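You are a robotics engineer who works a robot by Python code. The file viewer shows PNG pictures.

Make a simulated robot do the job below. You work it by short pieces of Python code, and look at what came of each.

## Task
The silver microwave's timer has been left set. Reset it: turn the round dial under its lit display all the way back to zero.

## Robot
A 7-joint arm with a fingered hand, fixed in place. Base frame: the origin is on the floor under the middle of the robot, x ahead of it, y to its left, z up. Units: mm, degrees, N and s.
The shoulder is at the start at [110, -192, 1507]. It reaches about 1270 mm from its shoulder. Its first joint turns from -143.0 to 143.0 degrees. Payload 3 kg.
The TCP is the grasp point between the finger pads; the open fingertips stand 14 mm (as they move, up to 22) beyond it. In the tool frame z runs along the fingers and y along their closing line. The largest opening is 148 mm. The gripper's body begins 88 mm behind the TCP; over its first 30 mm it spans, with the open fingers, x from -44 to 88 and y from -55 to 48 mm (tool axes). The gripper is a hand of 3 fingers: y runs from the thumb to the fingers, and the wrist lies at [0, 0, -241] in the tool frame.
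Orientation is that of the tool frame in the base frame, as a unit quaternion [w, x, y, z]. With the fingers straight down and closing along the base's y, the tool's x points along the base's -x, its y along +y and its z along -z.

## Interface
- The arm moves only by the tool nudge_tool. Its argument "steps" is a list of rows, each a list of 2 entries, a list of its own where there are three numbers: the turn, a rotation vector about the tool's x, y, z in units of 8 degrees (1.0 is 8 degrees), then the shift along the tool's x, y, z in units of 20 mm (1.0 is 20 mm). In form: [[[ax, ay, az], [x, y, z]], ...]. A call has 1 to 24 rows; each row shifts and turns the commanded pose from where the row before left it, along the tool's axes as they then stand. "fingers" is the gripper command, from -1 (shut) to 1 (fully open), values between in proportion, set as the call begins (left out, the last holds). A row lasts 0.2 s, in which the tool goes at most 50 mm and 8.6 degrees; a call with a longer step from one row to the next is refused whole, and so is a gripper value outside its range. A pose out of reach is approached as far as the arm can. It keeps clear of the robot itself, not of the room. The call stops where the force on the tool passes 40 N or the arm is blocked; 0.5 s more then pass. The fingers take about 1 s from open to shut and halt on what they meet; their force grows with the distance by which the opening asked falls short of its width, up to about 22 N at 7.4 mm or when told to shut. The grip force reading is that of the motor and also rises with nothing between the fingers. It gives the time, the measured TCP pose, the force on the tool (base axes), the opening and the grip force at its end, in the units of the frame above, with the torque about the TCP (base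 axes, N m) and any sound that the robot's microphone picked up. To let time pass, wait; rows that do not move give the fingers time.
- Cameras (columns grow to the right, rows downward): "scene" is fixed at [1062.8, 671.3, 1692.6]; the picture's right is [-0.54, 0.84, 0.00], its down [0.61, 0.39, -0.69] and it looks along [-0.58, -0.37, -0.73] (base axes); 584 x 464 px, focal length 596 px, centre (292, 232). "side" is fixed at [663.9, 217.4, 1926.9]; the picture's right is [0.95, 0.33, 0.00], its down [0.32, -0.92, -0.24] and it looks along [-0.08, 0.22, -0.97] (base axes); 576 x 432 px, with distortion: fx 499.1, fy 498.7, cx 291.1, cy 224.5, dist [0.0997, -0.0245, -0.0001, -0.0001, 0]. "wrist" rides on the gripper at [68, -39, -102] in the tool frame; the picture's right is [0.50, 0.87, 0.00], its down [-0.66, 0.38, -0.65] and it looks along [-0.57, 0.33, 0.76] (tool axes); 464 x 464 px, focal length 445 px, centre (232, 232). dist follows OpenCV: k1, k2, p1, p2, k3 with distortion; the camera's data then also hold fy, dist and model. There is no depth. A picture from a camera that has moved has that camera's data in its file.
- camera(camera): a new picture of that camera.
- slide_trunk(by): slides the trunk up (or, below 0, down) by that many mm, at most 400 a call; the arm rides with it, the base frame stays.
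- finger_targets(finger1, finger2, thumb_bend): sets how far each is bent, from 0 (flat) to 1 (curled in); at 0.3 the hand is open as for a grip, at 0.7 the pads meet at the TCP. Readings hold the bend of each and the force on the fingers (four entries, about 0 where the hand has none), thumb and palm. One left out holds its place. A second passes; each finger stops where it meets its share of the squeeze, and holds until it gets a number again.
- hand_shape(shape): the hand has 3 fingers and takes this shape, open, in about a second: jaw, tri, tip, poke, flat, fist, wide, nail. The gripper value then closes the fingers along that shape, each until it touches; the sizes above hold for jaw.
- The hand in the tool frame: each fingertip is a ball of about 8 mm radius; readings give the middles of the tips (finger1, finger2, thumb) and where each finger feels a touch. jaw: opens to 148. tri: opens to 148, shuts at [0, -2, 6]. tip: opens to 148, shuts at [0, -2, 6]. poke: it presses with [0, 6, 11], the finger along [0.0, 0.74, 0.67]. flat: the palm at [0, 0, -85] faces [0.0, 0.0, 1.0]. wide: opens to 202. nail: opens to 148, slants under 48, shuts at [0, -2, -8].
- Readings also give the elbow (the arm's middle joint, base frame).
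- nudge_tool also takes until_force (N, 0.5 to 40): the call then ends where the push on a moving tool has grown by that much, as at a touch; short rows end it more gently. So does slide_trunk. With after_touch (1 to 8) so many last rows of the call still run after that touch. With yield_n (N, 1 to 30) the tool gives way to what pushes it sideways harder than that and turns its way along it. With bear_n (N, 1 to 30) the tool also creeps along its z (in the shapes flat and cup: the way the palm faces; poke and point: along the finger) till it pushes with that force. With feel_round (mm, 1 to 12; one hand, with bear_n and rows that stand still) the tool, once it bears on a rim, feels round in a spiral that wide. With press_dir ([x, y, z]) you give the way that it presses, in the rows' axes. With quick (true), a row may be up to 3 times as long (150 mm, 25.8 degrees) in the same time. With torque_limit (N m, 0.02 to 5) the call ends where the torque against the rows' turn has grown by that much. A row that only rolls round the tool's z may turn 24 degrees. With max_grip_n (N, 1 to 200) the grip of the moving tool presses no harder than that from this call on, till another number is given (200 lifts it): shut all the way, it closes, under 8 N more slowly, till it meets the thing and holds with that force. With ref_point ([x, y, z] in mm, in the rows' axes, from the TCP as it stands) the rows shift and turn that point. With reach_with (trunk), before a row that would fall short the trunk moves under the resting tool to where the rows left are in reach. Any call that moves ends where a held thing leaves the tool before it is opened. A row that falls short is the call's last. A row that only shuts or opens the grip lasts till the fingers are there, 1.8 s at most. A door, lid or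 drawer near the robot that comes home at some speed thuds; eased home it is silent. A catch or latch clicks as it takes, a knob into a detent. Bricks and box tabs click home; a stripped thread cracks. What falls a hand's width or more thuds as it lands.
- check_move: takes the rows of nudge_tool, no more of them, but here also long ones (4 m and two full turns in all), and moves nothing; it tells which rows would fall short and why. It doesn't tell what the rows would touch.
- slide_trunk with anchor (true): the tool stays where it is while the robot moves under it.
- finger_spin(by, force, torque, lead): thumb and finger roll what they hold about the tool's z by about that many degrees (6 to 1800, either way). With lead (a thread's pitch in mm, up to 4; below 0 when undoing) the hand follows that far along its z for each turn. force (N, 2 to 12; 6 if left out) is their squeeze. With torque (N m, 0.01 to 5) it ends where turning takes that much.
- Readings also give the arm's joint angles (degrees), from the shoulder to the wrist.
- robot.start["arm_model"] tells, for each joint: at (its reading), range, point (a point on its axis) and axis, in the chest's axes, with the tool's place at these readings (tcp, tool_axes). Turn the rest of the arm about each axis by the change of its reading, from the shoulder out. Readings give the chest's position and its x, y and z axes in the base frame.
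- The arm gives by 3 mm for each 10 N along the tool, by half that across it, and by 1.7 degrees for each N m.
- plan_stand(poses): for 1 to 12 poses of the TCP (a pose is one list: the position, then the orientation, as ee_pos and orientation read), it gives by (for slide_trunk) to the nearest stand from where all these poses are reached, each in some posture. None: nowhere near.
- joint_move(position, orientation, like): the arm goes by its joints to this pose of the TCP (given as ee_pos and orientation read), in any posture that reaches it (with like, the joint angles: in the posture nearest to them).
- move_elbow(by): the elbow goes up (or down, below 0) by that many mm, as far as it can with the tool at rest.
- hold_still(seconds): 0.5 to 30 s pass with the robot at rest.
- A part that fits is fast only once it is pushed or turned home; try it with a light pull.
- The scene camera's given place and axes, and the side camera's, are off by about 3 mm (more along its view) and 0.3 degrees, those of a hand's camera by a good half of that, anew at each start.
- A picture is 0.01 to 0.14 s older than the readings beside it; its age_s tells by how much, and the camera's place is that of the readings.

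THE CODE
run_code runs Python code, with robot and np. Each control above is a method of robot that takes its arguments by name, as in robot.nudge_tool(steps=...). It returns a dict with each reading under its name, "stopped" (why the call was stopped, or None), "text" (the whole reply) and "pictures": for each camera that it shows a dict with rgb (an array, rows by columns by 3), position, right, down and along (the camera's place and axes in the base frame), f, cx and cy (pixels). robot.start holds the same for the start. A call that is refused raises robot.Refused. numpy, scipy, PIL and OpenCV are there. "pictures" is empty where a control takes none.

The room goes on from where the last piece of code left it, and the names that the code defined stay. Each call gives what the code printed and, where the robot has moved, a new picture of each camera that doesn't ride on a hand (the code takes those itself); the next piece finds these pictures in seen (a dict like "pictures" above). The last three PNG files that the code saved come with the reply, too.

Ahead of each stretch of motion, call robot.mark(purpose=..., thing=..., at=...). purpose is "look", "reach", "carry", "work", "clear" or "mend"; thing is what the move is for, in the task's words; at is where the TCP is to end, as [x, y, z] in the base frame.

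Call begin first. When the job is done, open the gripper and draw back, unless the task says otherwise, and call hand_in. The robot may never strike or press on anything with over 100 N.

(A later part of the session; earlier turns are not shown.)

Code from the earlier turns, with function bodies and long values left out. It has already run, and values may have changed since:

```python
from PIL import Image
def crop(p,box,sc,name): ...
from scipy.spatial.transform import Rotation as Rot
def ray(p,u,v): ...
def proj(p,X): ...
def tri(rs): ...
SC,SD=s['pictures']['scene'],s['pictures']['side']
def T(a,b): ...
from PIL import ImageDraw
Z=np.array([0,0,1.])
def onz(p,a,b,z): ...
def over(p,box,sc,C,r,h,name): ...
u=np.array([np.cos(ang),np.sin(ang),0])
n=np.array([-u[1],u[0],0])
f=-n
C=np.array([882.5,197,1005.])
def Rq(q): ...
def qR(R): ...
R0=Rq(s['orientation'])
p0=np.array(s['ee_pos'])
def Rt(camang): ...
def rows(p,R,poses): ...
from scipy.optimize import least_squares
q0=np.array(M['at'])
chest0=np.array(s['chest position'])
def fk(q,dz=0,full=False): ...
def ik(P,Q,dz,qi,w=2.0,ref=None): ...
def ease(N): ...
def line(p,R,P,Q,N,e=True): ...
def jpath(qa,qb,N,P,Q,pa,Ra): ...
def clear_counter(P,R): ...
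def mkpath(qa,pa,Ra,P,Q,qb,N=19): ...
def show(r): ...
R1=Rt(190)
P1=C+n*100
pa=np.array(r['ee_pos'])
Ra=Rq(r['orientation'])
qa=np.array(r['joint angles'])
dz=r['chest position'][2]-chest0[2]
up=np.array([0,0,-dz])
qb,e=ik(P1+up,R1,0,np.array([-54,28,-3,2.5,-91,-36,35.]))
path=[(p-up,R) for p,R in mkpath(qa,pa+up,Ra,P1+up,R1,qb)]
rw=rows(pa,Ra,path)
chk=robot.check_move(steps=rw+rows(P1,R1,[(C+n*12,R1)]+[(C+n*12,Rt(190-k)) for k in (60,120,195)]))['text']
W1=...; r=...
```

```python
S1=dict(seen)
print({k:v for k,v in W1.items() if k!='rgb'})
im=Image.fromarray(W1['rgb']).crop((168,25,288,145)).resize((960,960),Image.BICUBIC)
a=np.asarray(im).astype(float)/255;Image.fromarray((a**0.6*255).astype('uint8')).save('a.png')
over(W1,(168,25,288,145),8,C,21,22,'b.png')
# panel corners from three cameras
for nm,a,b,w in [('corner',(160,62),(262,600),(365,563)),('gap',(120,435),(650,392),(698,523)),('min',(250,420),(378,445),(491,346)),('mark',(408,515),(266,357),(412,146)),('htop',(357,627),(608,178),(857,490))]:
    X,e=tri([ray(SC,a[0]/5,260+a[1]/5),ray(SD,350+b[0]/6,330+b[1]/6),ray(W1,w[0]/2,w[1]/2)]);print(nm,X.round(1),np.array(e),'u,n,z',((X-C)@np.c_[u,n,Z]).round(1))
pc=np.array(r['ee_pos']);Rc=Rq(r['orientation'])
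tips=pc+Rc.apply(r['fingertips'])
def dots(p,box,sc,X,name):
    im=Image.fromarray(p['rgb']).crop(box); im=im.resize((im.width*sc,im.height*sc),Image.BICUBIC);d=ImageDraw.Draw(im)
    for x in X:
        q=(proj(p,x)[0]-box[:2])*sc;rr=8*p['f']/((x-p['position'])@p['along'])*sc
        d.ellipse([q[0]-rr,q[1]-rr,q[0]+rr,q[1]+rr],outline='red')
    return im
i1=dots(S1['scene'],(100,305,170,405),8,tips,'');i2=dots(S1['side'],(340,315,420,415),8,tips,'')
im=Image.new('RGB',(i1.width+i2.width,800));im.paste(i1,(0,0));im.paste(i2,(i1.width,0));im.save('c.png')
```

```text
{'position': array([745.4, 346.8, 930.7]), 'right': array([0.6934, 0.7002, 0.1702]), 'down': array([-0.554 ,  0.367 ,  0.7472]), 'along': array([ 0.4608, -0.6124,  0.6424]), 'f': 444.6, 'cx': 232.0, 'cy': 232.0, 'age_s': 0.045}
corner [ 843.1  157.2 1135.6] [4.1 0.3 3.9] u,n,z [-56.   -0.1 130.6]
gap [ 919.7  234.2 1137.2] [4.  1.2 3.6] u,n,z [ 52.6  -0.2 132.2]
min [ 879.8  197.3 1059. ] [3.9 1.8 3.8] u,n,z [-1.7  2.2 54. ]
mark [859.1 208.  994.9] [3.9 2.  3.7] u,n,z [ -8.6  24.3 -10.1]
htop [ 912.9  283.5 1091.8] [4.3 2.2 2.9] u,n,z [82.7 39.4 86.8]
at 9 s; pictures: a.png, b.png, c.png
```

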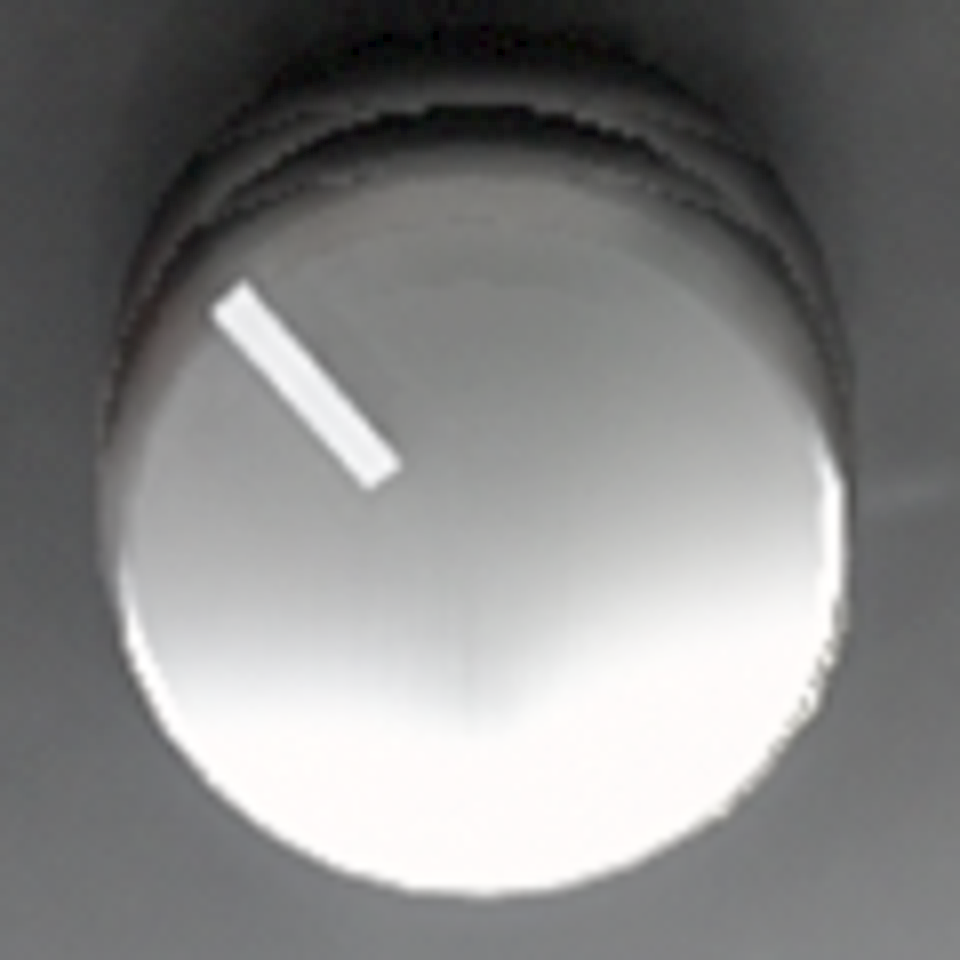

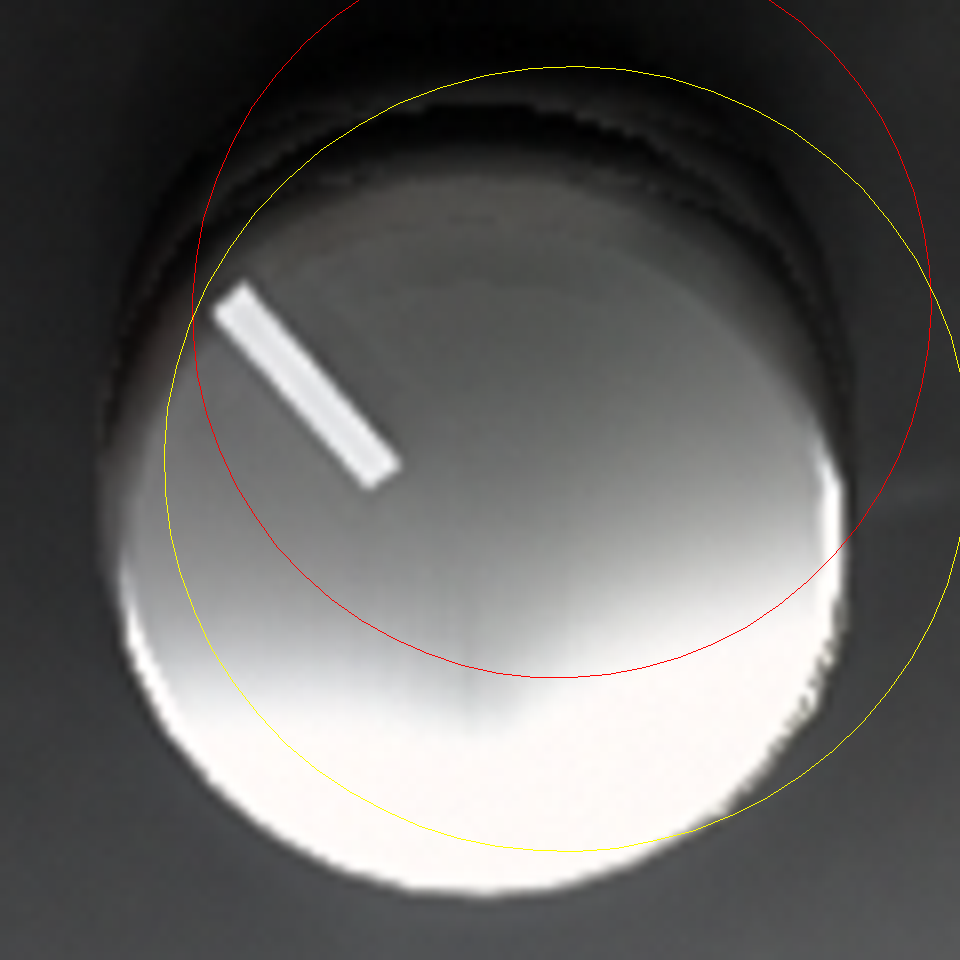

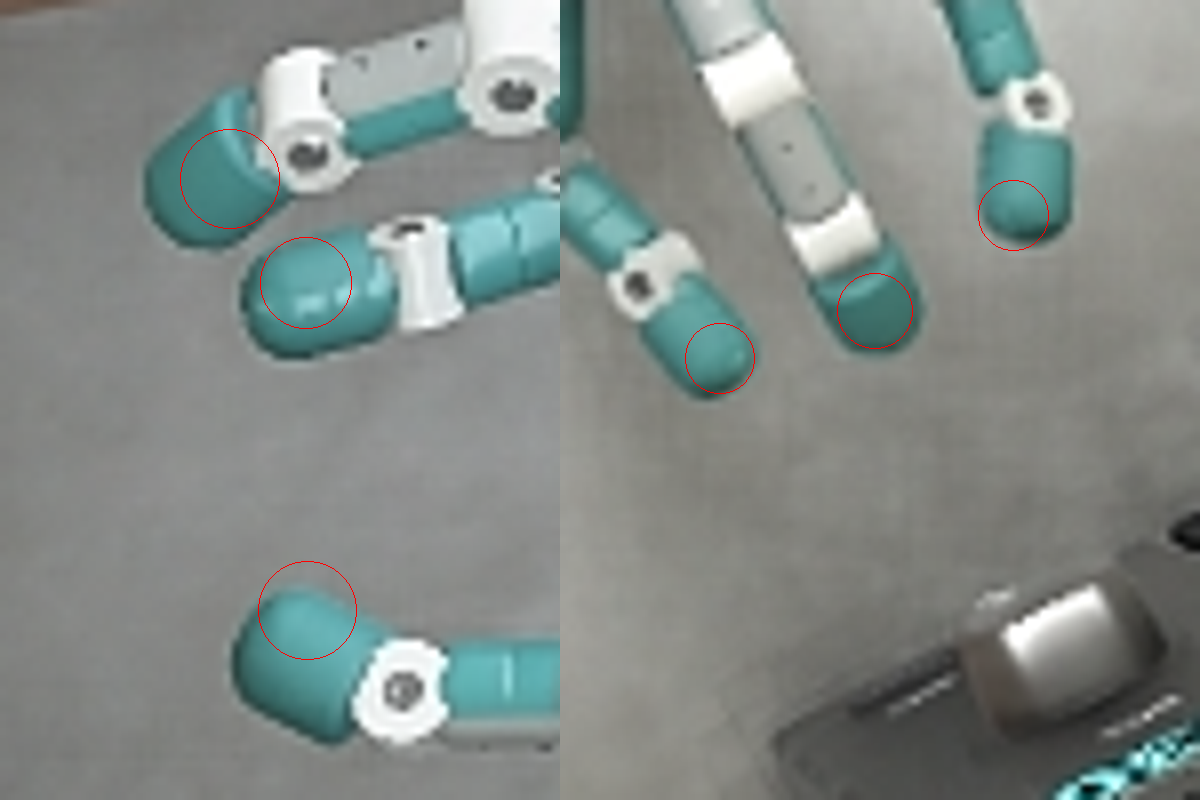

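```python
SCc=dict(SC);SCc['cx']=SC['cx']-3.0;SCc['cy']=SC['cy']+2.7
SDc=dict(SD);SDc['cx']=SD['cx']+0.1;SDc['cy']=SD['cy']+0.3
B=np.c_[u,n,Z]
for nm,a,b,w in [('corner',(160,62),(262,600),(365,563)),('gap',(120,435),(650,392),(698,523)),('min',(250,420),(378,445),(491,346)),('mark',(408,515),(266,357),(412,146)),('htop',(357,627),(608,178),(857,490))]:
    X,e=tri([ray(SCc,a[0]/5,260+a[1]/5),ray(SDc,350+b[0]/6,330+b[1]/6),ray(W1,w[0]/2,w[1]/2)]);print(nm,X.round(1),np.array(e),'u,n,z',((X-C)@B).round(1))
def onpl(p,a,b,h):
    o,d=ray(p,a,b);return (o+d*(((C+n*h)-o)@n)/(d@n)-C)@B
rim=[(480,897),(300,853),(200,772),(135,660),(118,560),(845,520),(838,640),(790,740),(700,828),(600,876),(480,172),(300,225),(700,235)]
for h in (20,22,24,26,28):
    P=np.array([onpl(W1,168+a/8,25+b/8,h) for a,b in rim])[:,[0,2]]
    f_=least_squares(lambda x:np.linalg.norm(P-x[:2],axis=1)-x[2],[0,0,20]);
    m1=onpl(W1,168+228/8,25+297/8,h);m0=onpl(W1,168+386/8,25+477/8,h);dm=m1-m0
    print(h,f_.x.round(1),np.abs(f_.fun).max().round(1),'mark angle',np.degrees(np.arctan2(-dm[0],dm[2])).round(1))
for h in (-2,0,2,4):
    print(h,[onpl(W1,a/2,b/2,h).round(1) for a,b in [(365,563),(698,523),(160,0),(700,0),(491,346),(387,445),(630,411),(405,509),(634,478)]])
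print('tcp',((pc-C)@B).round(1),'z axis',(Rc.apply([0,0,1])@B).round(4))
```

```text
corner [ 841.4  157.7 1136.2] [1.5 1.  2.2] u,n,z [-56.8   1.5 131.2]
gap [ 918.   234.6 1137.4] [1.8 0.9 2.5] u,n,z [ 51.7   1.2 132.4]
min [ 877.9  198.  1059.3] [1.2 1.7 2.5] u,n,z [-2.5  4.  54.3]
mark [857.1 208.9 995.3] [1.1 1.5 2.4] u,n,z [-9.5 26.4 -9.7]
htop [ 911.1  283.9 1091.7] [2.  0.9 1.9] u,n,z [81.8 41.  86.7]
20 [-5.2  4.  19.9] 0.5 mark angle 150.0
22 [-5.   3.1 19.7] 0.5 mark angle 150.0
24 [-4.9  2.3 19.5] 0.5 mark angle 150.0
26 [-4.7  1.4 19.3] 0.5 mark angle 150.0
28 [-4.5  0.6 19.1] 0.5 mark angle 150.0
-2 [array([-60.2,  -2. , 136.7]), array([ 50. ,  -2. , 136.8]), array([-60.9,  -2. , -38.1]), array([ 50.6,  -2. , -18.8]), array([-5.5, -2. , 58.7]), array([-41.3,  -2. ,  87.9]), array([30.7, -2. , 87.5]), array([-41.6,  -2. , 114.5]), array([ 30.6,  -2. , 113.8])]
0 [array([-59.5,   0. , 134.6]), array([ 49.7,   0. , 134.7]), array([-60.2,   0. , -38.4]), array([ 50.2,   0. , -19.3]), array([-5.4, -0. , 57.4]), array([-40.8,   0. ,  86.3]), array([30.5,  0. , 85.9]), array([-41.1,   0. , 112.7]), array([ 30.4,   0. , 111.9])]
2 [array([-58.8,   2. , 132.6]), array([ 49.3,   2. , 132.7]), array([-59.6,   2. , -38.8]), array([ 49.8,   2. , -19.9]), array([-5.2,  2. , 56.1]), array([-40.3,   2. ,  84.7]), array([30.3,  2. , 84.3]), array([-40.6,   2. , 110.8]), array([ 30.2,   2. , 110.1])]
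4 [array([-58.1,   4. , 130.5]), array([ 48.9,   4. , 130.6]), array([-58.9,   4. , -39.1]), array([ 49.4,   4. , -20.4]), array([-5.1,  4. , 54.8]), array([-39.8,   4. ,  83.1]), array([30.1,  4. , 82.8]), array([-40.1,   4. , 109. ]), array([ 30. ,   4. , 108.3])]
tcp [ -4.  100.1   1.4] z axis [ 0.0016 -1.     -0.0008]
at 9 s; pictures: none, as the robot has not moved
```

```python
for nm,a,b in [('corner',(160,62),(262,600)),('gap',(120,435),(650,392)),('min',(250,420),(378,445)),('mark',(408,515),(266,357))]:
    X,e=tri([ray(SCc,a[0]/5,260+a[1]/5),ray(SDc,350+b[0]/6,330+b[1]/6)]);print(nm,np.array(e),((X-C)@B).round(1))
K=C+B@[-2.2,0,1.0]
PG=K+n*20.5
path=line(pc,Rc,PG,Rc,7)
rw=rows(pc,Rc,path)
chk=robot.check_move(steps=rw+[[[0,0,-55/8],[0,0,0]]]*3)['text'];print(chk)
if chk.startswith('every row'):
    robot.mark(purpose='reach',thing='the round dial of the silver microwave',at=PG.round(1).tolist())
    r=robot.nudge_tool(steps=rw,fingers=-0.2);show(r)
    pc=np.array(r['ee_pos']);Rc=Rq(r['orientation']);print('tcp',((pc-C)@B).round(1),'z axis',(Rc.apply([0,0,1])@B).round(4))
    W2=robot.camera(camera='wrist')['pictures']['wrist']
    Image.fromarray(W2['rgb']).resize((928,928),Image.BICUBIC).save('c.png')
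    crop(robot.camera(camera='scene')['pictures']['scene'],(20,300,140,420),8,'a.png')
    crop(robot.camera(camera='side')['pictures']['side'],(350,332,460,432),8,'b.png')
```

```text
corner [0.1 0.1] [-56.    0.7 130.1]
gap [0.3 0.3] [ 53.    0.9 131.2]
min [0.4 0.4] [-0.9  4.  54.9]
mark [0.4 0.4] [-8.  26.4 -9. ]
every row is in reach
fingertips at the last pose, as now bent (base frame): [[841.0, 176.0, 1010.0], [884.0, 219.0, 967.0], [889.0, 224.0, 1042.0]]
{'stopped': None, 't': 11.3, 'ee_pos': [868.1, 211.7, 1005.8], 'orientation': [0.706, 0.475, 0.524, -0.031], 'contact_force': [-0.2, 1.1, -0.4], 'moment': [0.01, 0.01, 0.02], 'opening': 59.0, 'grasp_force': 0.1, 'fingertips': [[31.5, 19.5, 6.0], [-31.4, 18.4, 5.9], [0.4, -36.9, 6.0]], 'finger forces': [0.1, 0.0, 0.1, 0.1, 0.0, 0.1], 'joint angles': [-32.5, 35.2, -15.0, -8.2, -77.2, -34.3, 59.4], 'elbow': [476.9, 250.4, 1095.4], 'chest position': [2.3, 1.2, 1136.8]}
tcp [ 0.3 20.6  0.8] z axis [ 0.0016 -1.     -0.0008]
at 11 s; pictures: scene, side, c.png, a.png, b.png
```

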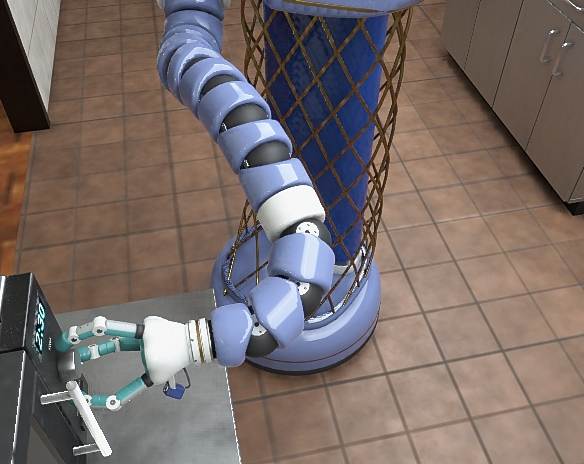

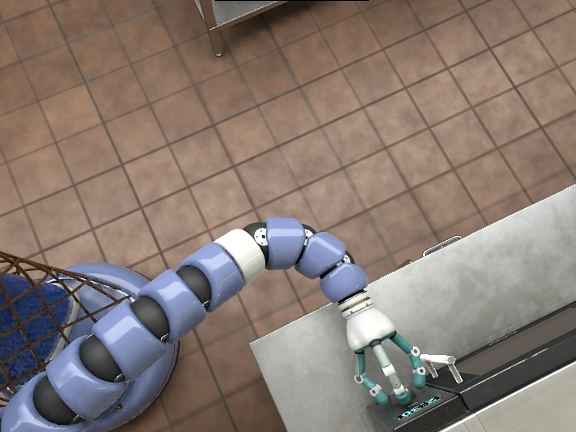

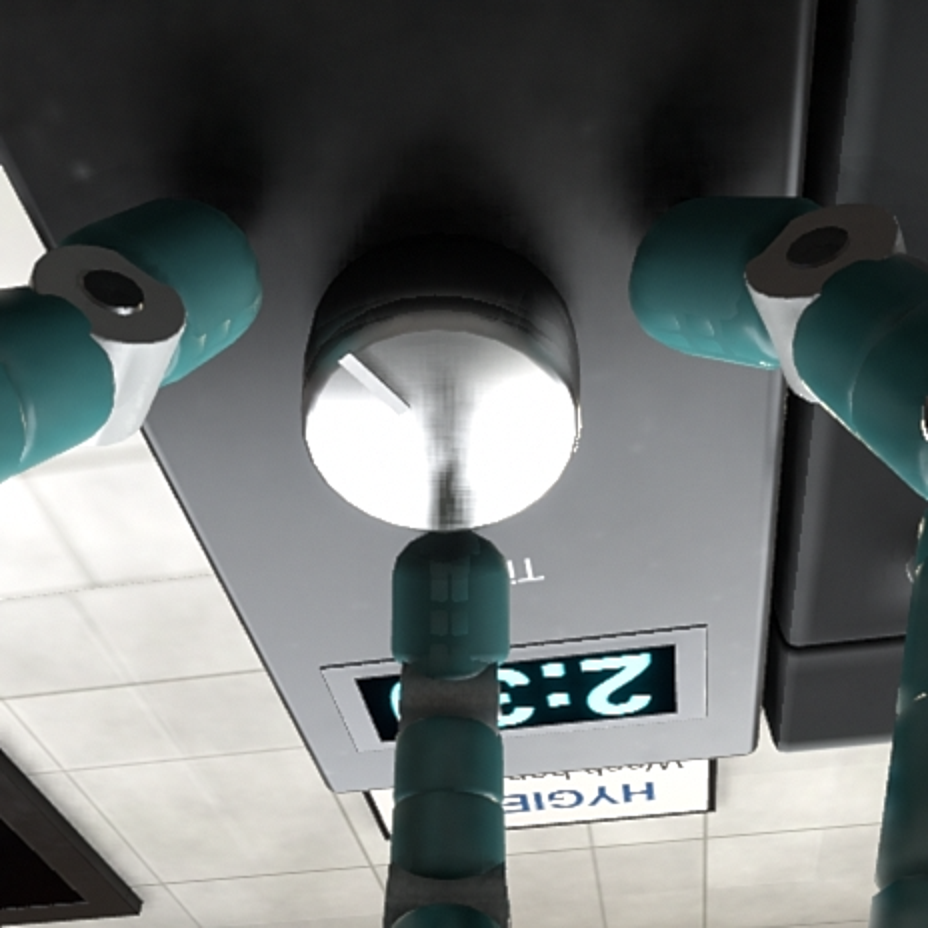

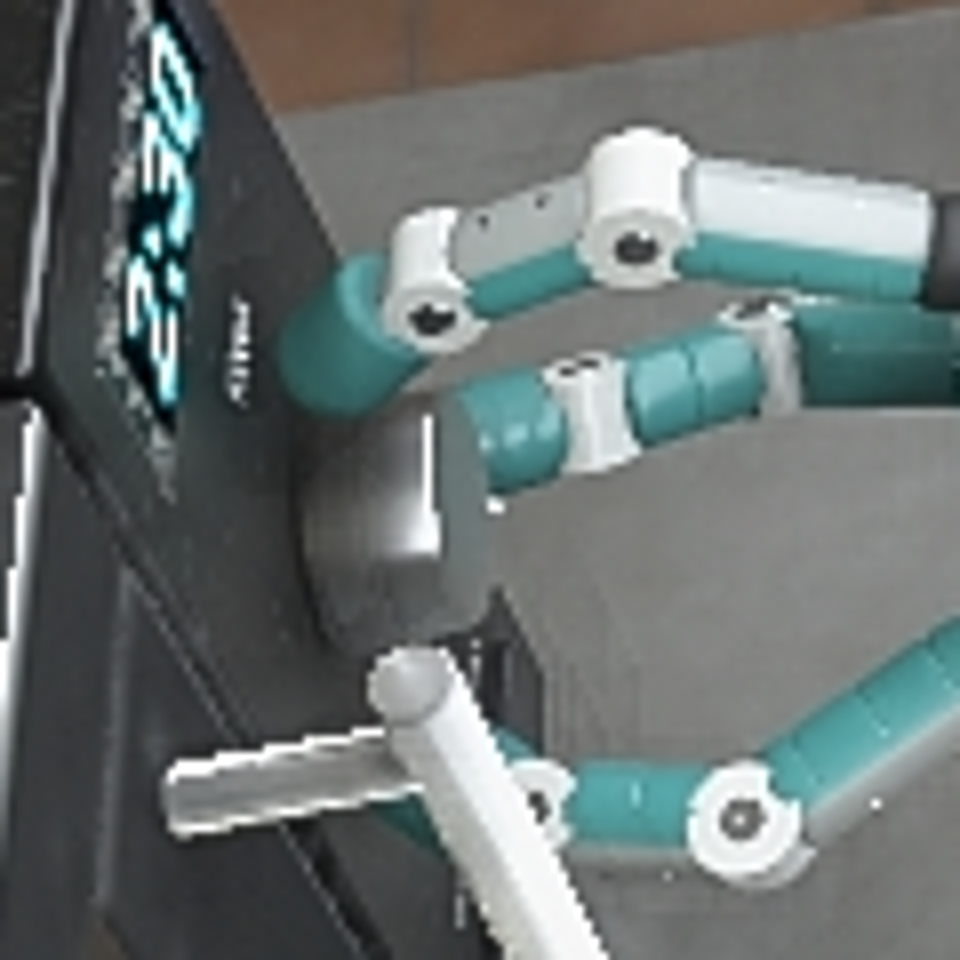

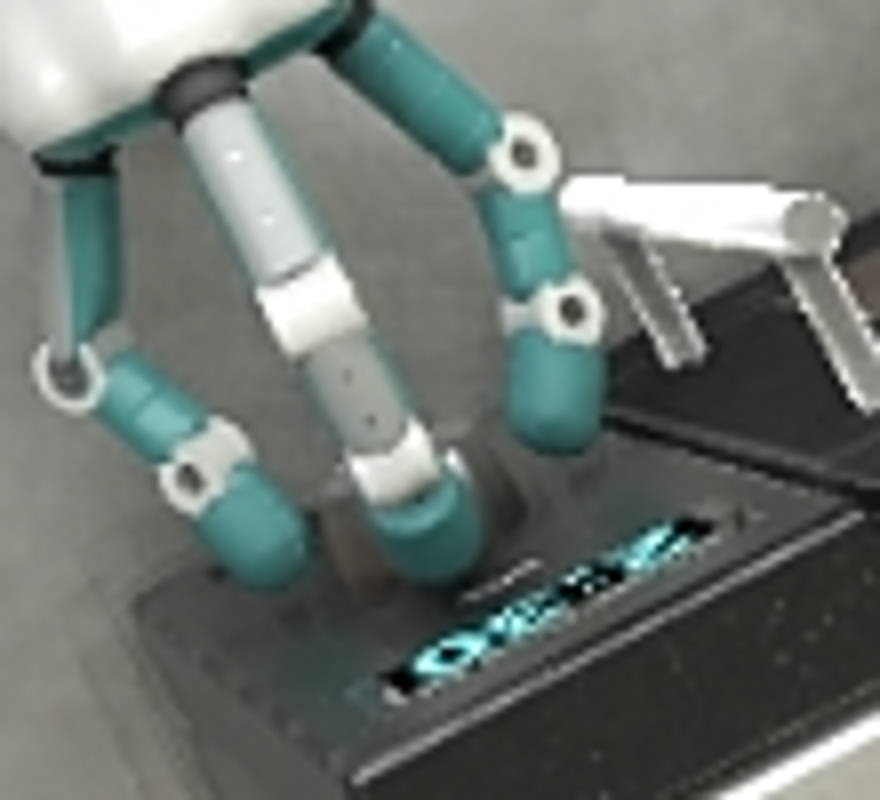

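```python
robot.mark(purpose='reach',thing='the round dial of the silver microwave',at=pc.round(1).tolist())
r=robot.nudge_tool(steps=[[[0,0,0],[0,0,0]]],fingers=-1,max_grip_n=16);print(r['text'])
pc=np.array(r['ee_pos']);Rc=Rq(r['orientation']);print('tcp',((pc-C)@B).round(1))
def ctr(r):
    P=np.array(r['fingertips'])[:,:2]
    x=least_squares(lambda x:np.linalg.norm(P-x[:2],axis=1)-x[2],[0,0,27]).x;return x.round(2)
print(ctr(r))
W3=robot.camera(camera='wrist')['pictures']['wrist']
Image.fromarray(W3['rgb']).resize((928,928),Image.BICUBIC).save('c.png')
```

```text
t: 13.0
ee_pos: [868.1, 211.4, 1005.5]
orientation: [0.706, 0.475, 0.524, -0.031]
contact_force: [-0.6, -0.7, 0.3]
mean force: [-0.32, -0.31, -0.32]
moment: [0.05, 0.0, -0.04]
opening: 35.3
grasp_force: 12.1
shape: jaw
bend: [0.61, 0.61, 0.6]
finger forces: [9.6, 10.1, 0.0, 0.0, 11.9, 0.0]
fingertips: [[21.0, 12.0, 5.8], [-23.2, 13.6, 5.4], [0.0, -24.9, 5.8]]
touch: [[17.4, 9.1, 5.9], [-17.8, 10.2, 6.3], [-1.7, -20.3, 5.4]]
joint angles: [-32.5, 35.2, -15.0, -8.2, -77.2, -34.3, 59.4]
elbow: [476.3, 249.7, 1096.4]
joints allow a turn about the tool's z of: [140.0, -230.0]
trunk travel left (down, up): [-340.0, 550.0]
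chest position: [2.4, 1.1, 1136.8]
chest axes: [[1.0, 0.0, -0.0019], [0.0, 1.0, -0.0004], [0.0019, 0.0004, 1.0]]
tcp [ 0.1 20.4  0.5]
[-1.55  0.41 25.35]
at 13 s; pictures: scene, side, c.png
```

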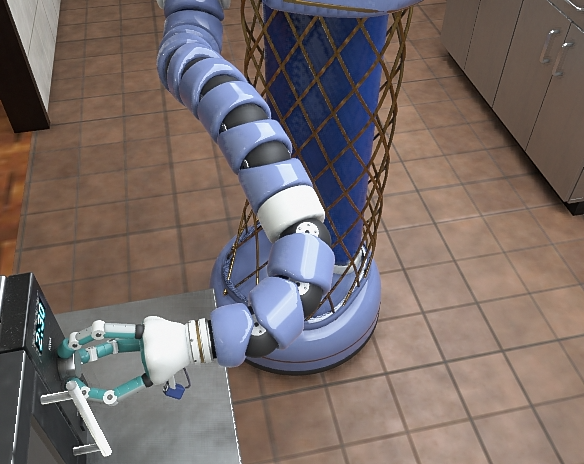

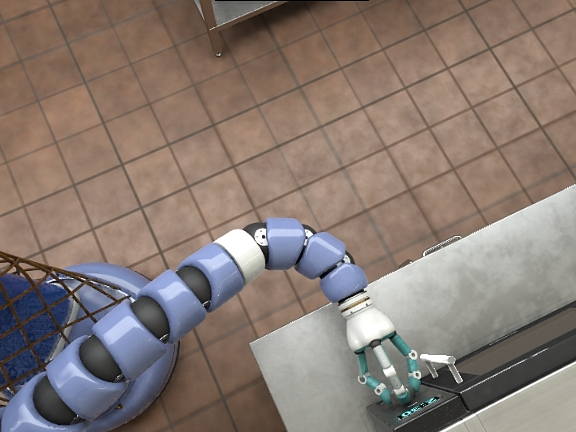

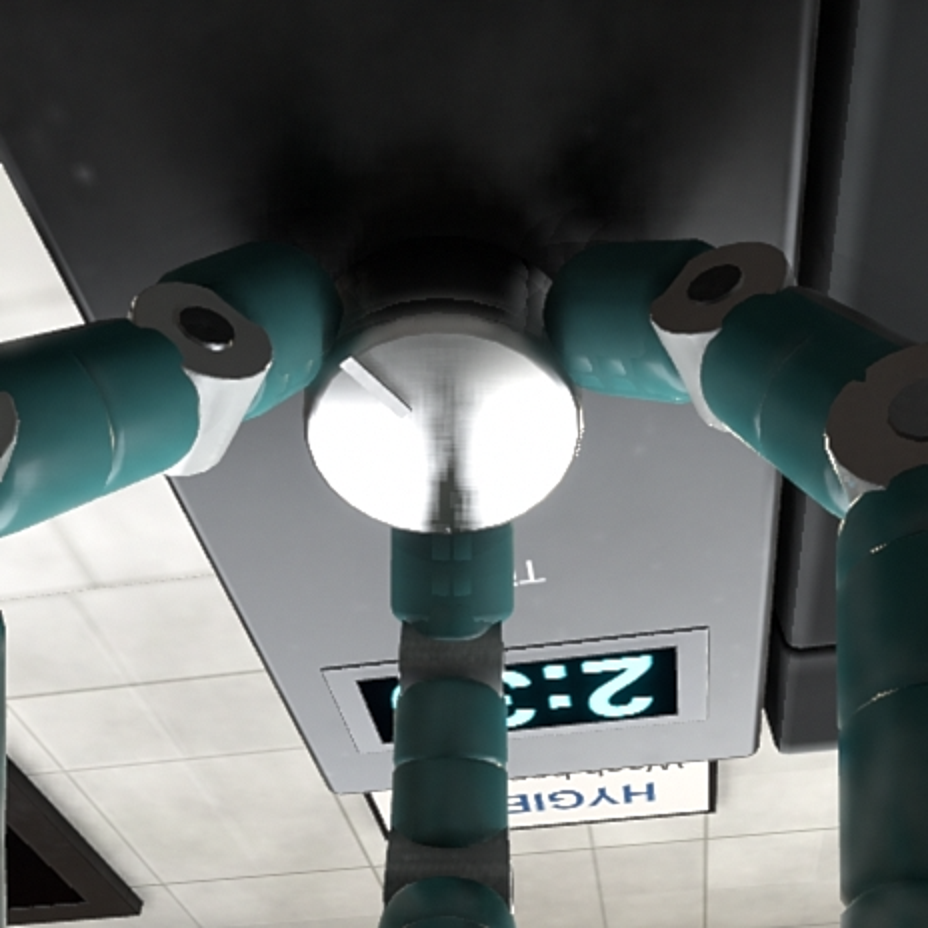

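```python
Rg=Rc
robot.mark(purpose='work',thing='the round dial of the silver microwave',at=pc.round(1).tolist())
st=[4,8]+[12]*9+[8,4]
r=robot.nudge_tool(steps=[[[0,0,-a/8],[0,0,0]] for a in st],ref_point=[-1.5,0.4,0],torque_limit=0.3);print(r['text'])
pc=np.array(r['ee_pos']);Rc=Rq(r['orientation']);print('tcp',((pc-C)@B).round(1),'turned',np.degrees((Rg.inv()*Rc).as_rotvec()).round(1),ctr(r),'Mz',np.dot(r['moment'],f))
def markang(W,p0_,p1_):
    dm=onpl(W,*p1_,25.5)-onpl(W,*p0_,25.5);return np.degrees(np.arctan2(-dm[0],dm[2])).round(1)
W4=robot.camera(camera='wrist')['pictures']['wrist']
Image.fromarray(W4['rgb']).resize((928,928),Image.BICUBIC).save('c.png')
im=Image.fromarray(robot.camera(camera='scene')['pictures']['scene']['rgb']).crop((20,280,120,400)).resize((800,960),Image.BICUBIC).rotate(-90,expand=True);im.save('a.png')
```

```text
t: 16.2
ee_pos: [865.6, 209.2, 1008.0]
orientation: [-0.258, 0.283, -0.648, 0.658]
contact_force: [1.4, -0.1, -0.4]
moment: [0.08, 0.04, 0.01]
opening: 35.1
grasp_force: 15.8
shape: jaw
bend: [0.61, 0.6, 0.61]
finger forces: [14.5, 16.7, 0.0, 0.0, 12.8, 0.0]
fingertips: [[20.3, 12.9, 5.2], [-22.6, 14.1, 5.2], [0.5, -24.2, 5.8]]
touch: [[15.4, 10.5, 6.0], [-17.7, 11.3, 6.1], [-0.7, -18.9, 6.3]]
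joint angles: [-46.4, 36.4, -4.7, -10.8, -83.0, -32.7, -67.6]
elbow: [471.3, 267.5, 1119.0]
joints allow a turn about the tool's z of: [270.0, -100.0]
trunk travel left (down, up): [-340.0, 550.0]
chest position: [2.8, 1.4, 1136.8]
chest axes: [[1.0, 0.0001, -0.0022], [-0.0001, 1.0, -0.0006], [0.0022, 0.0006, 1.0]]
heard: click, click, click, click
tcp [-3.3 20.6  3. ] turned [   0.3    0.1 -131.9] [-1.51  0.71 24.99] Mz 0.028580290524377897
at 16 s; pictures: scene, side, c.png, a.png
```

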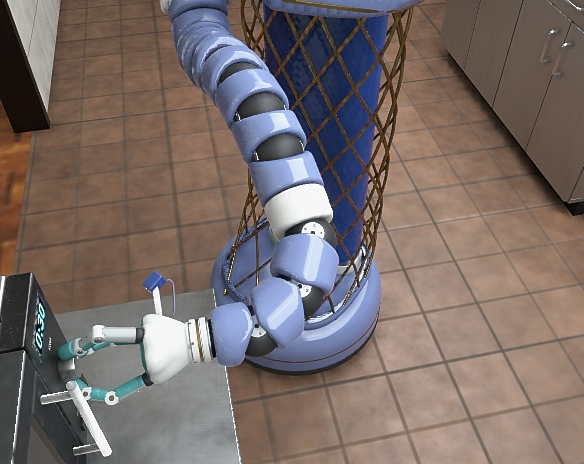

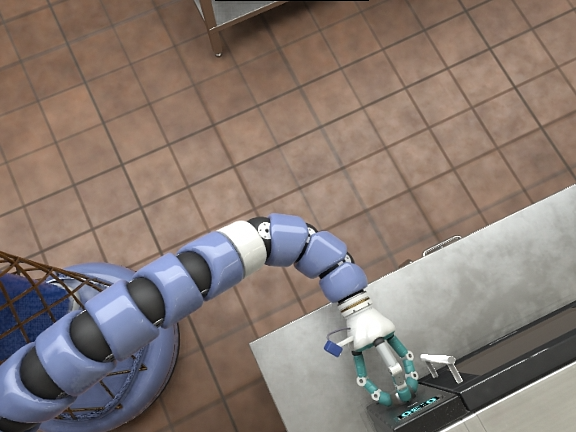

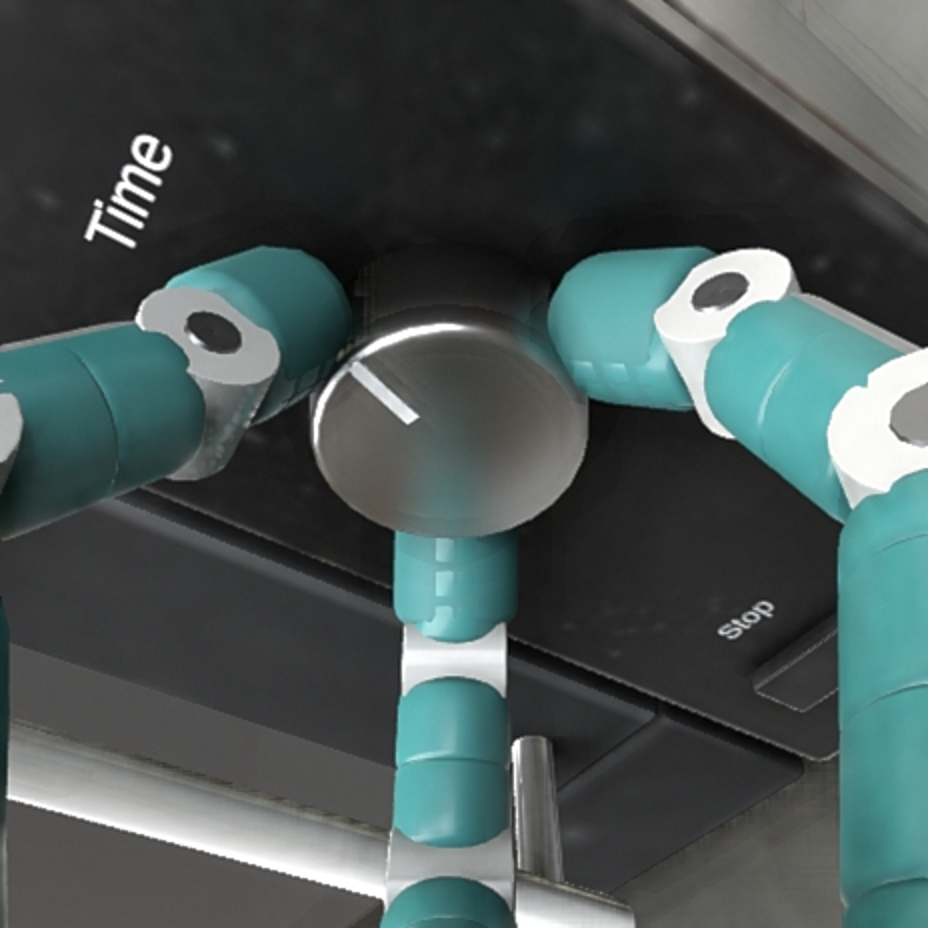

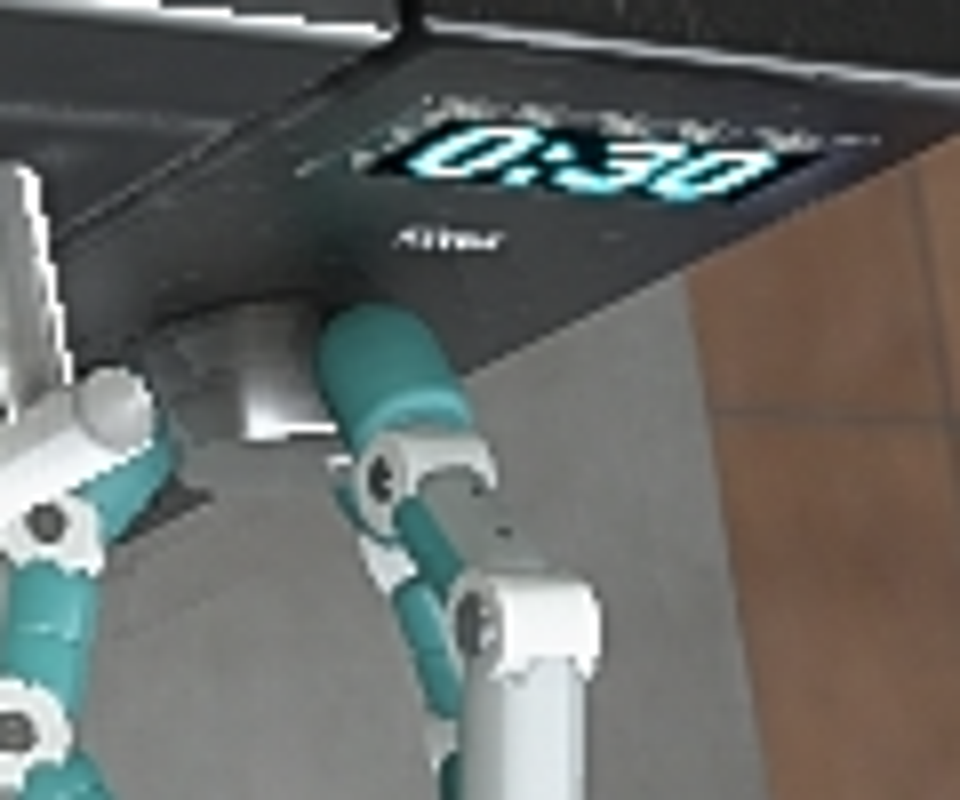

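```python
print('mark',markang(W4,(414/2,420/2),(354/2,366/2)))
robot.mark(purpose='work',thing='the round dial of the silver microwave',at=pc.round(1).tolist())
st=[4,5,4,3,2,2,1.5]
r=robot.nudge_tool(steps=[[[0,0,-a/8],[0,0,0]] for a in st],ref_point=[-1.5,0.5,0],torque_limit=0.15);print(r['text'])
pc=np.array(r['ee_pos']);Rc=Rq(r['orientation']);print('tcp',((pc-C)@B).round(1),'turned',np.degrees((Rg.inv()*Rc).as_rotvec()).round(1),ctr(r),'Mz',np.dot(r['moment'],f))
W5=robot.camera(camera='wrist')['pictures']['wrist']
Image.fromarray(W5['rgb']).resize((928,928),Image.BICUBIC).save('c.png')
im=Image.fromarray(robot.camera(camera='scene')['pictures']['scene']['rgb']).crop((20,280,120,400)).resize((800,960),Image.BICUBIC).rotate(-90,expand=True);im.save('a.png')
```

```text
mark 17.8
t: 18.2
ee_pos: [865.7, 209.9, 1008.6]
orientation: [-0.133, 0.397, -0.587, 0.693]
contact_force: [-0.2, -2.5, 0.5]
moment: [0.15, -0.11, 0.0]
opening: 35.4
grasp_force: 15.9
shape: jaw
bend: [0.62, 0.6, 0.61]
finger forces: [13.2, 16.9, 0.0, 0.0, 14.6, 0.0]
fingertips: [[18.6, 14.2, 5.3], [-23.0, 12.5, 5.8], [0.5, -24.2, 5.8]]
touch: [[14.7, 10.2, 6.0], [-19.6, 10.8, 6.0], [-1.2, -18.7, 5.8]]
joint angles: [-46.9, 36.3, -4.3, -10.7, -83.2, -32.7, -89.2]
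elbow: [471.3, 267.5, 1119.0]
joints allow a turn about the tool's z of: [290.0, -80.0]
trunk travel left (down, up): [-340.0, 550.0]
chest position: [2.4, 1.1, 1136.9]
chest axes: [[1.0, -0.0002, -0.0018], [0.0002, 1.0, -0.0003], [0.0018, 0.0003, 1.0]]
heard: click
tcp [-2.7 21.   3.6] turned [   0.2    0.5 -152.9] [-1.67  0.29 24.58] Mz 0.18394537357647356
at 18 s; pictures: scene, side, c.png, a.png
```

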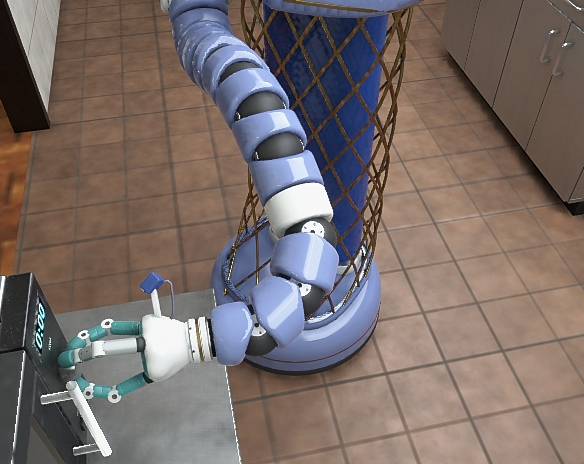

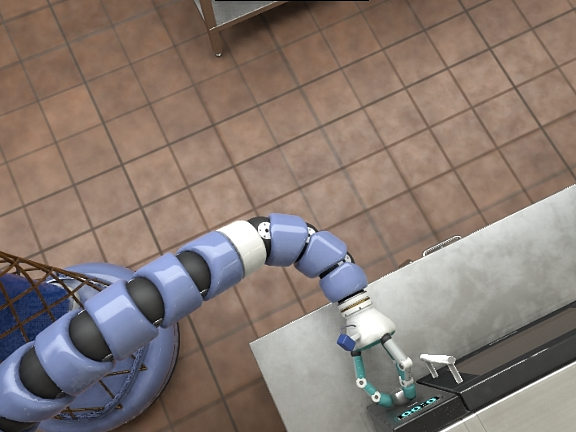

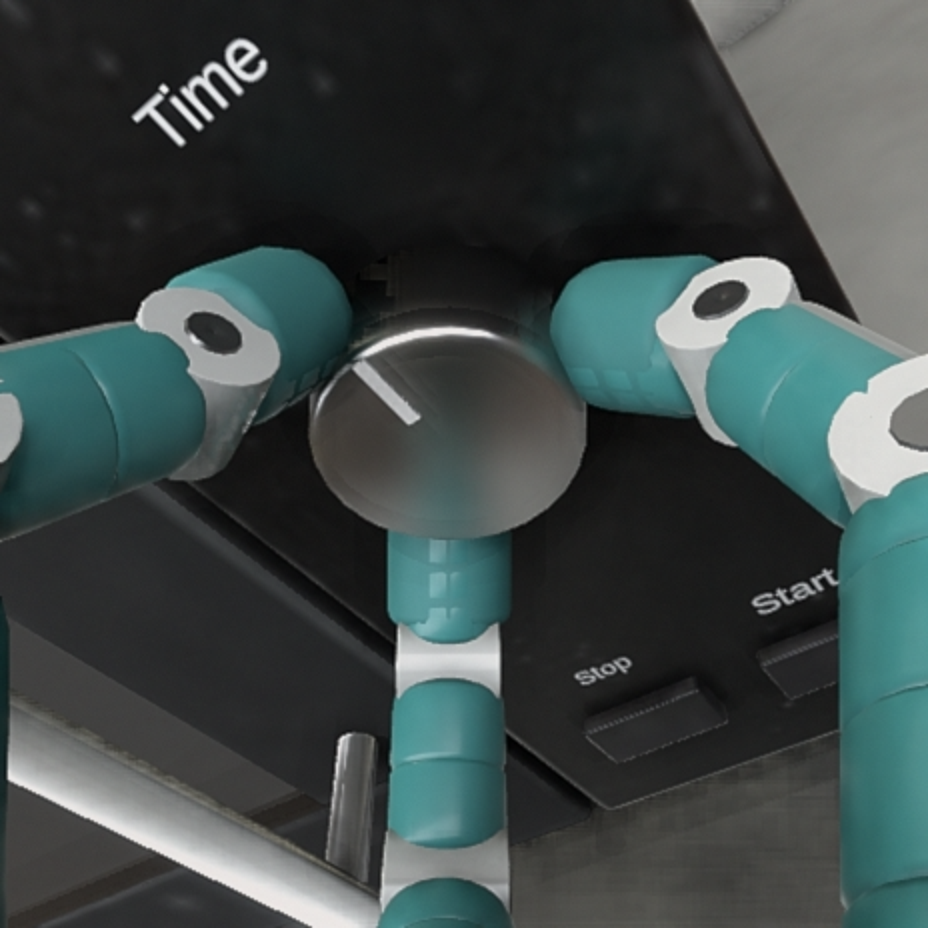

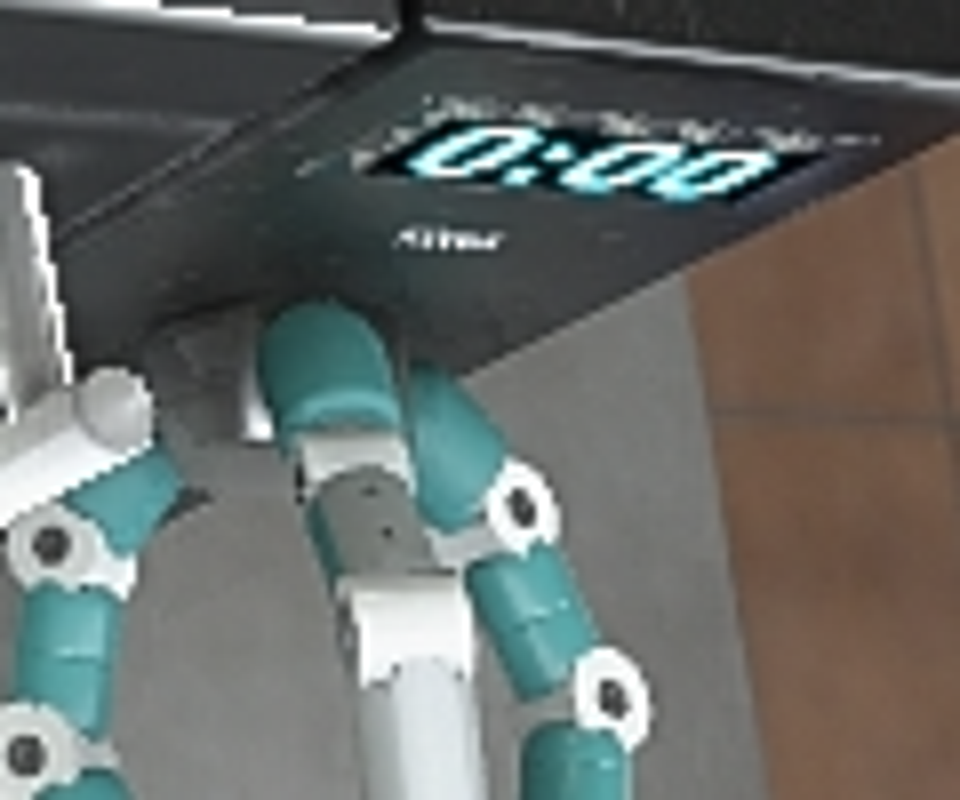

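```python
print('mark',markang(W5,(415/2,421/2),(358/2,365/2)))
PE=pc+n*110
rw=rows(pc,Rc,line(pc,Rc,PE,Rc,7))
chk=robot.check_move(steps=rw)['text'];print(chk)
if chk.startswith('every row'):
    robot.mark(purpose='clear',thing='the round dial of the silver microwave',at=PE.round(1).tolist())
    r=robot.nudge_tool(steps=[[[0,0,0],[0,0,0]]]*2+rw,fingers=-0.1);print(r['text'])
    W6=robot.camera(camera='wrist')['pictures']['wrist']
    Image.fromarray(W6['rgb']).resize((928,928),Image.BICUBIC).save('c.png')
    im=Image.fromarray(robot.camera(camera='scene')['pictures']['scene']['rgb']).crop((20,280,120,400)).resize((800,960),Image.BICUBIC).rotate(-90,expand=True);im.save('a.png')
```

```text
mark -0.6
every row is in reach
fingertips at the last pose, as now bent (base frame): [[775.0, 267.0, 1003.0], [803.0, 294.0, 987.0], [798.0, 290.0, 1030.0]]
t: 21.4
ee_pos: [788.3, 286.0, 1008.9]
orientation: [-0.131, 0.399, -0.586, 0.693]
contact_force: [-0.4, 0.0, 0.6]
moment: [0.0, -0.02, 0.01]
opening: 67.4
grasp_force: 0.0
shape: jaw
bend: [0.52, 0.52, 0.52]
finger forces: [0.1, 0.0, 0.1, 0.0, 0.1, 0.0]
fingertips: [[36.3, 20.9, 6.7], [-36.5, 20.6, 5.7], [-0.9, -41.6, 6.2]]
joint angles: [-50.6, 34.6, -7.3, -7.6, -80.5, -36.0, -95.4]
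elbow: [409.9, 311.0, 1095.6]
joints allow a turn about the tool's z of: [290.0, -70.0]
trunk travel left (down, up): [-340.0, 550.0]
chest position: [2.0, 1.5, 1136.8]
chest axes: [[1.0, 0.0, -0.0015], [0.0, 1.0, -0.0007], [0.0015, 0.0007, 1.0]]
at 21 s; pictures: scene, side, c.png, a.png
```

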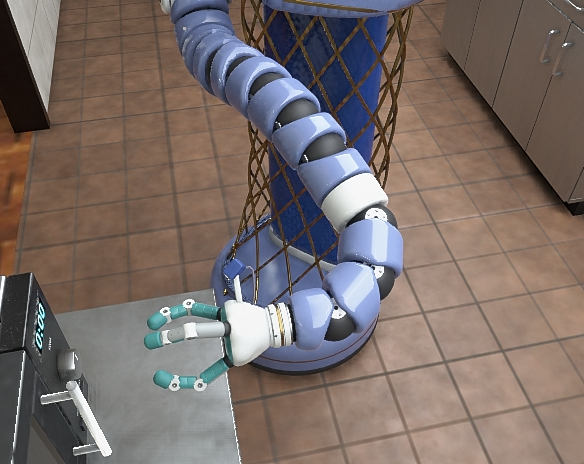

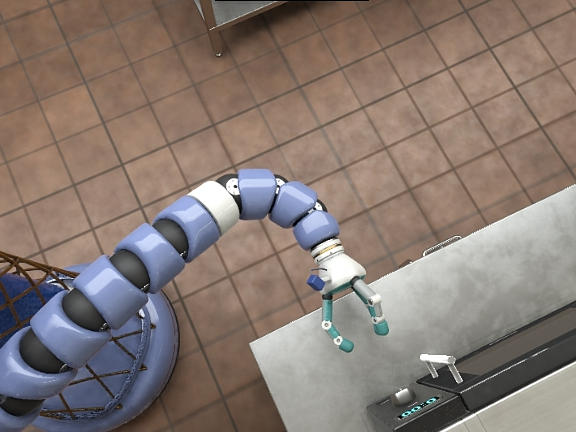

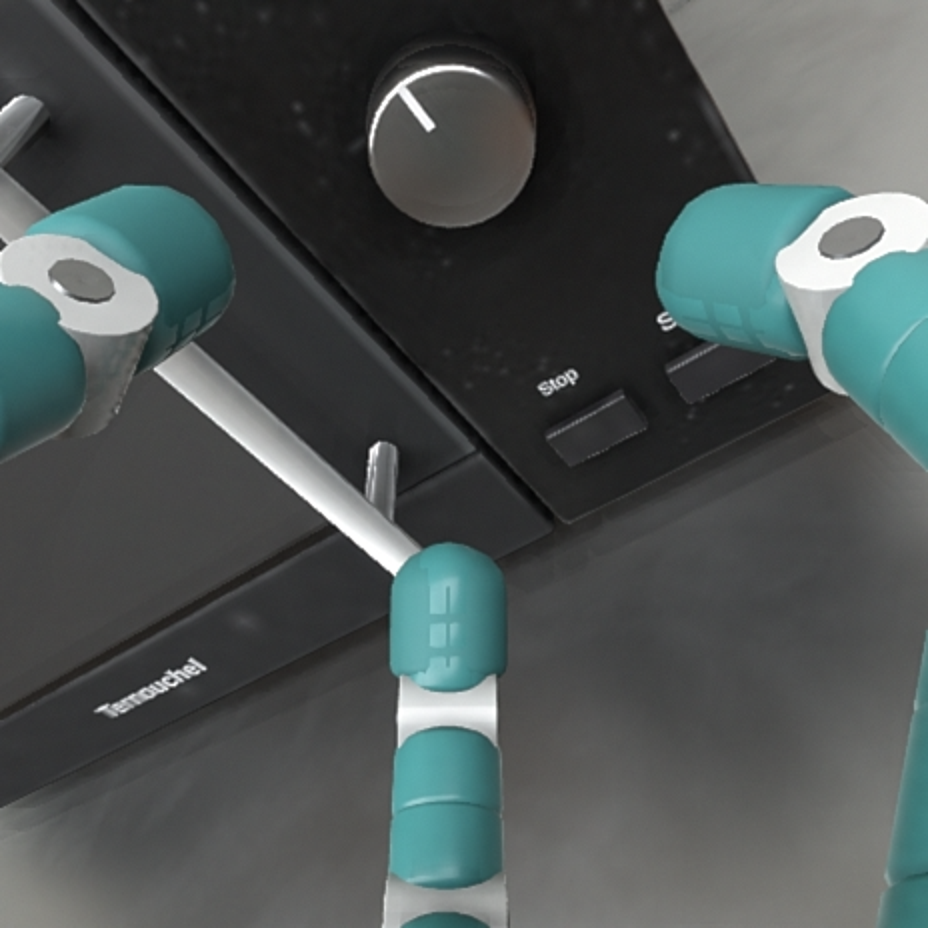

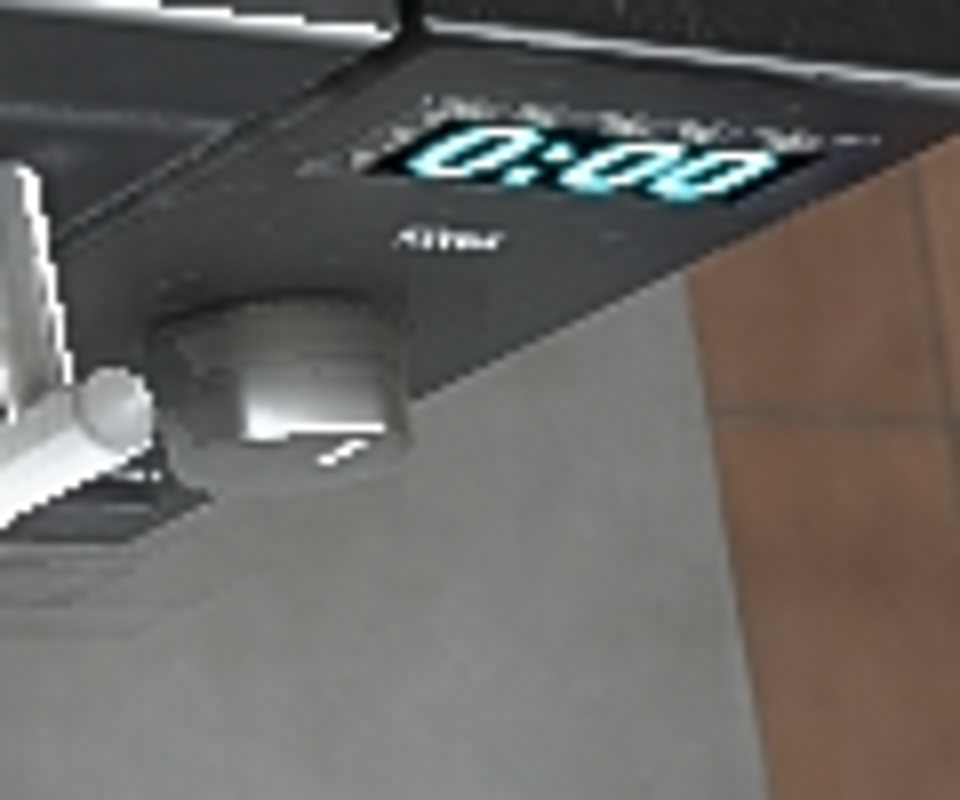

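```python
print('mark',markang(W6,(432/2,129/2),(401/2,88/2)))
```

```text
mark 0.1
at 21 s; pictures: none, as the robot has not moved
```

Request:
hand_in()

```text
Handed in.
```

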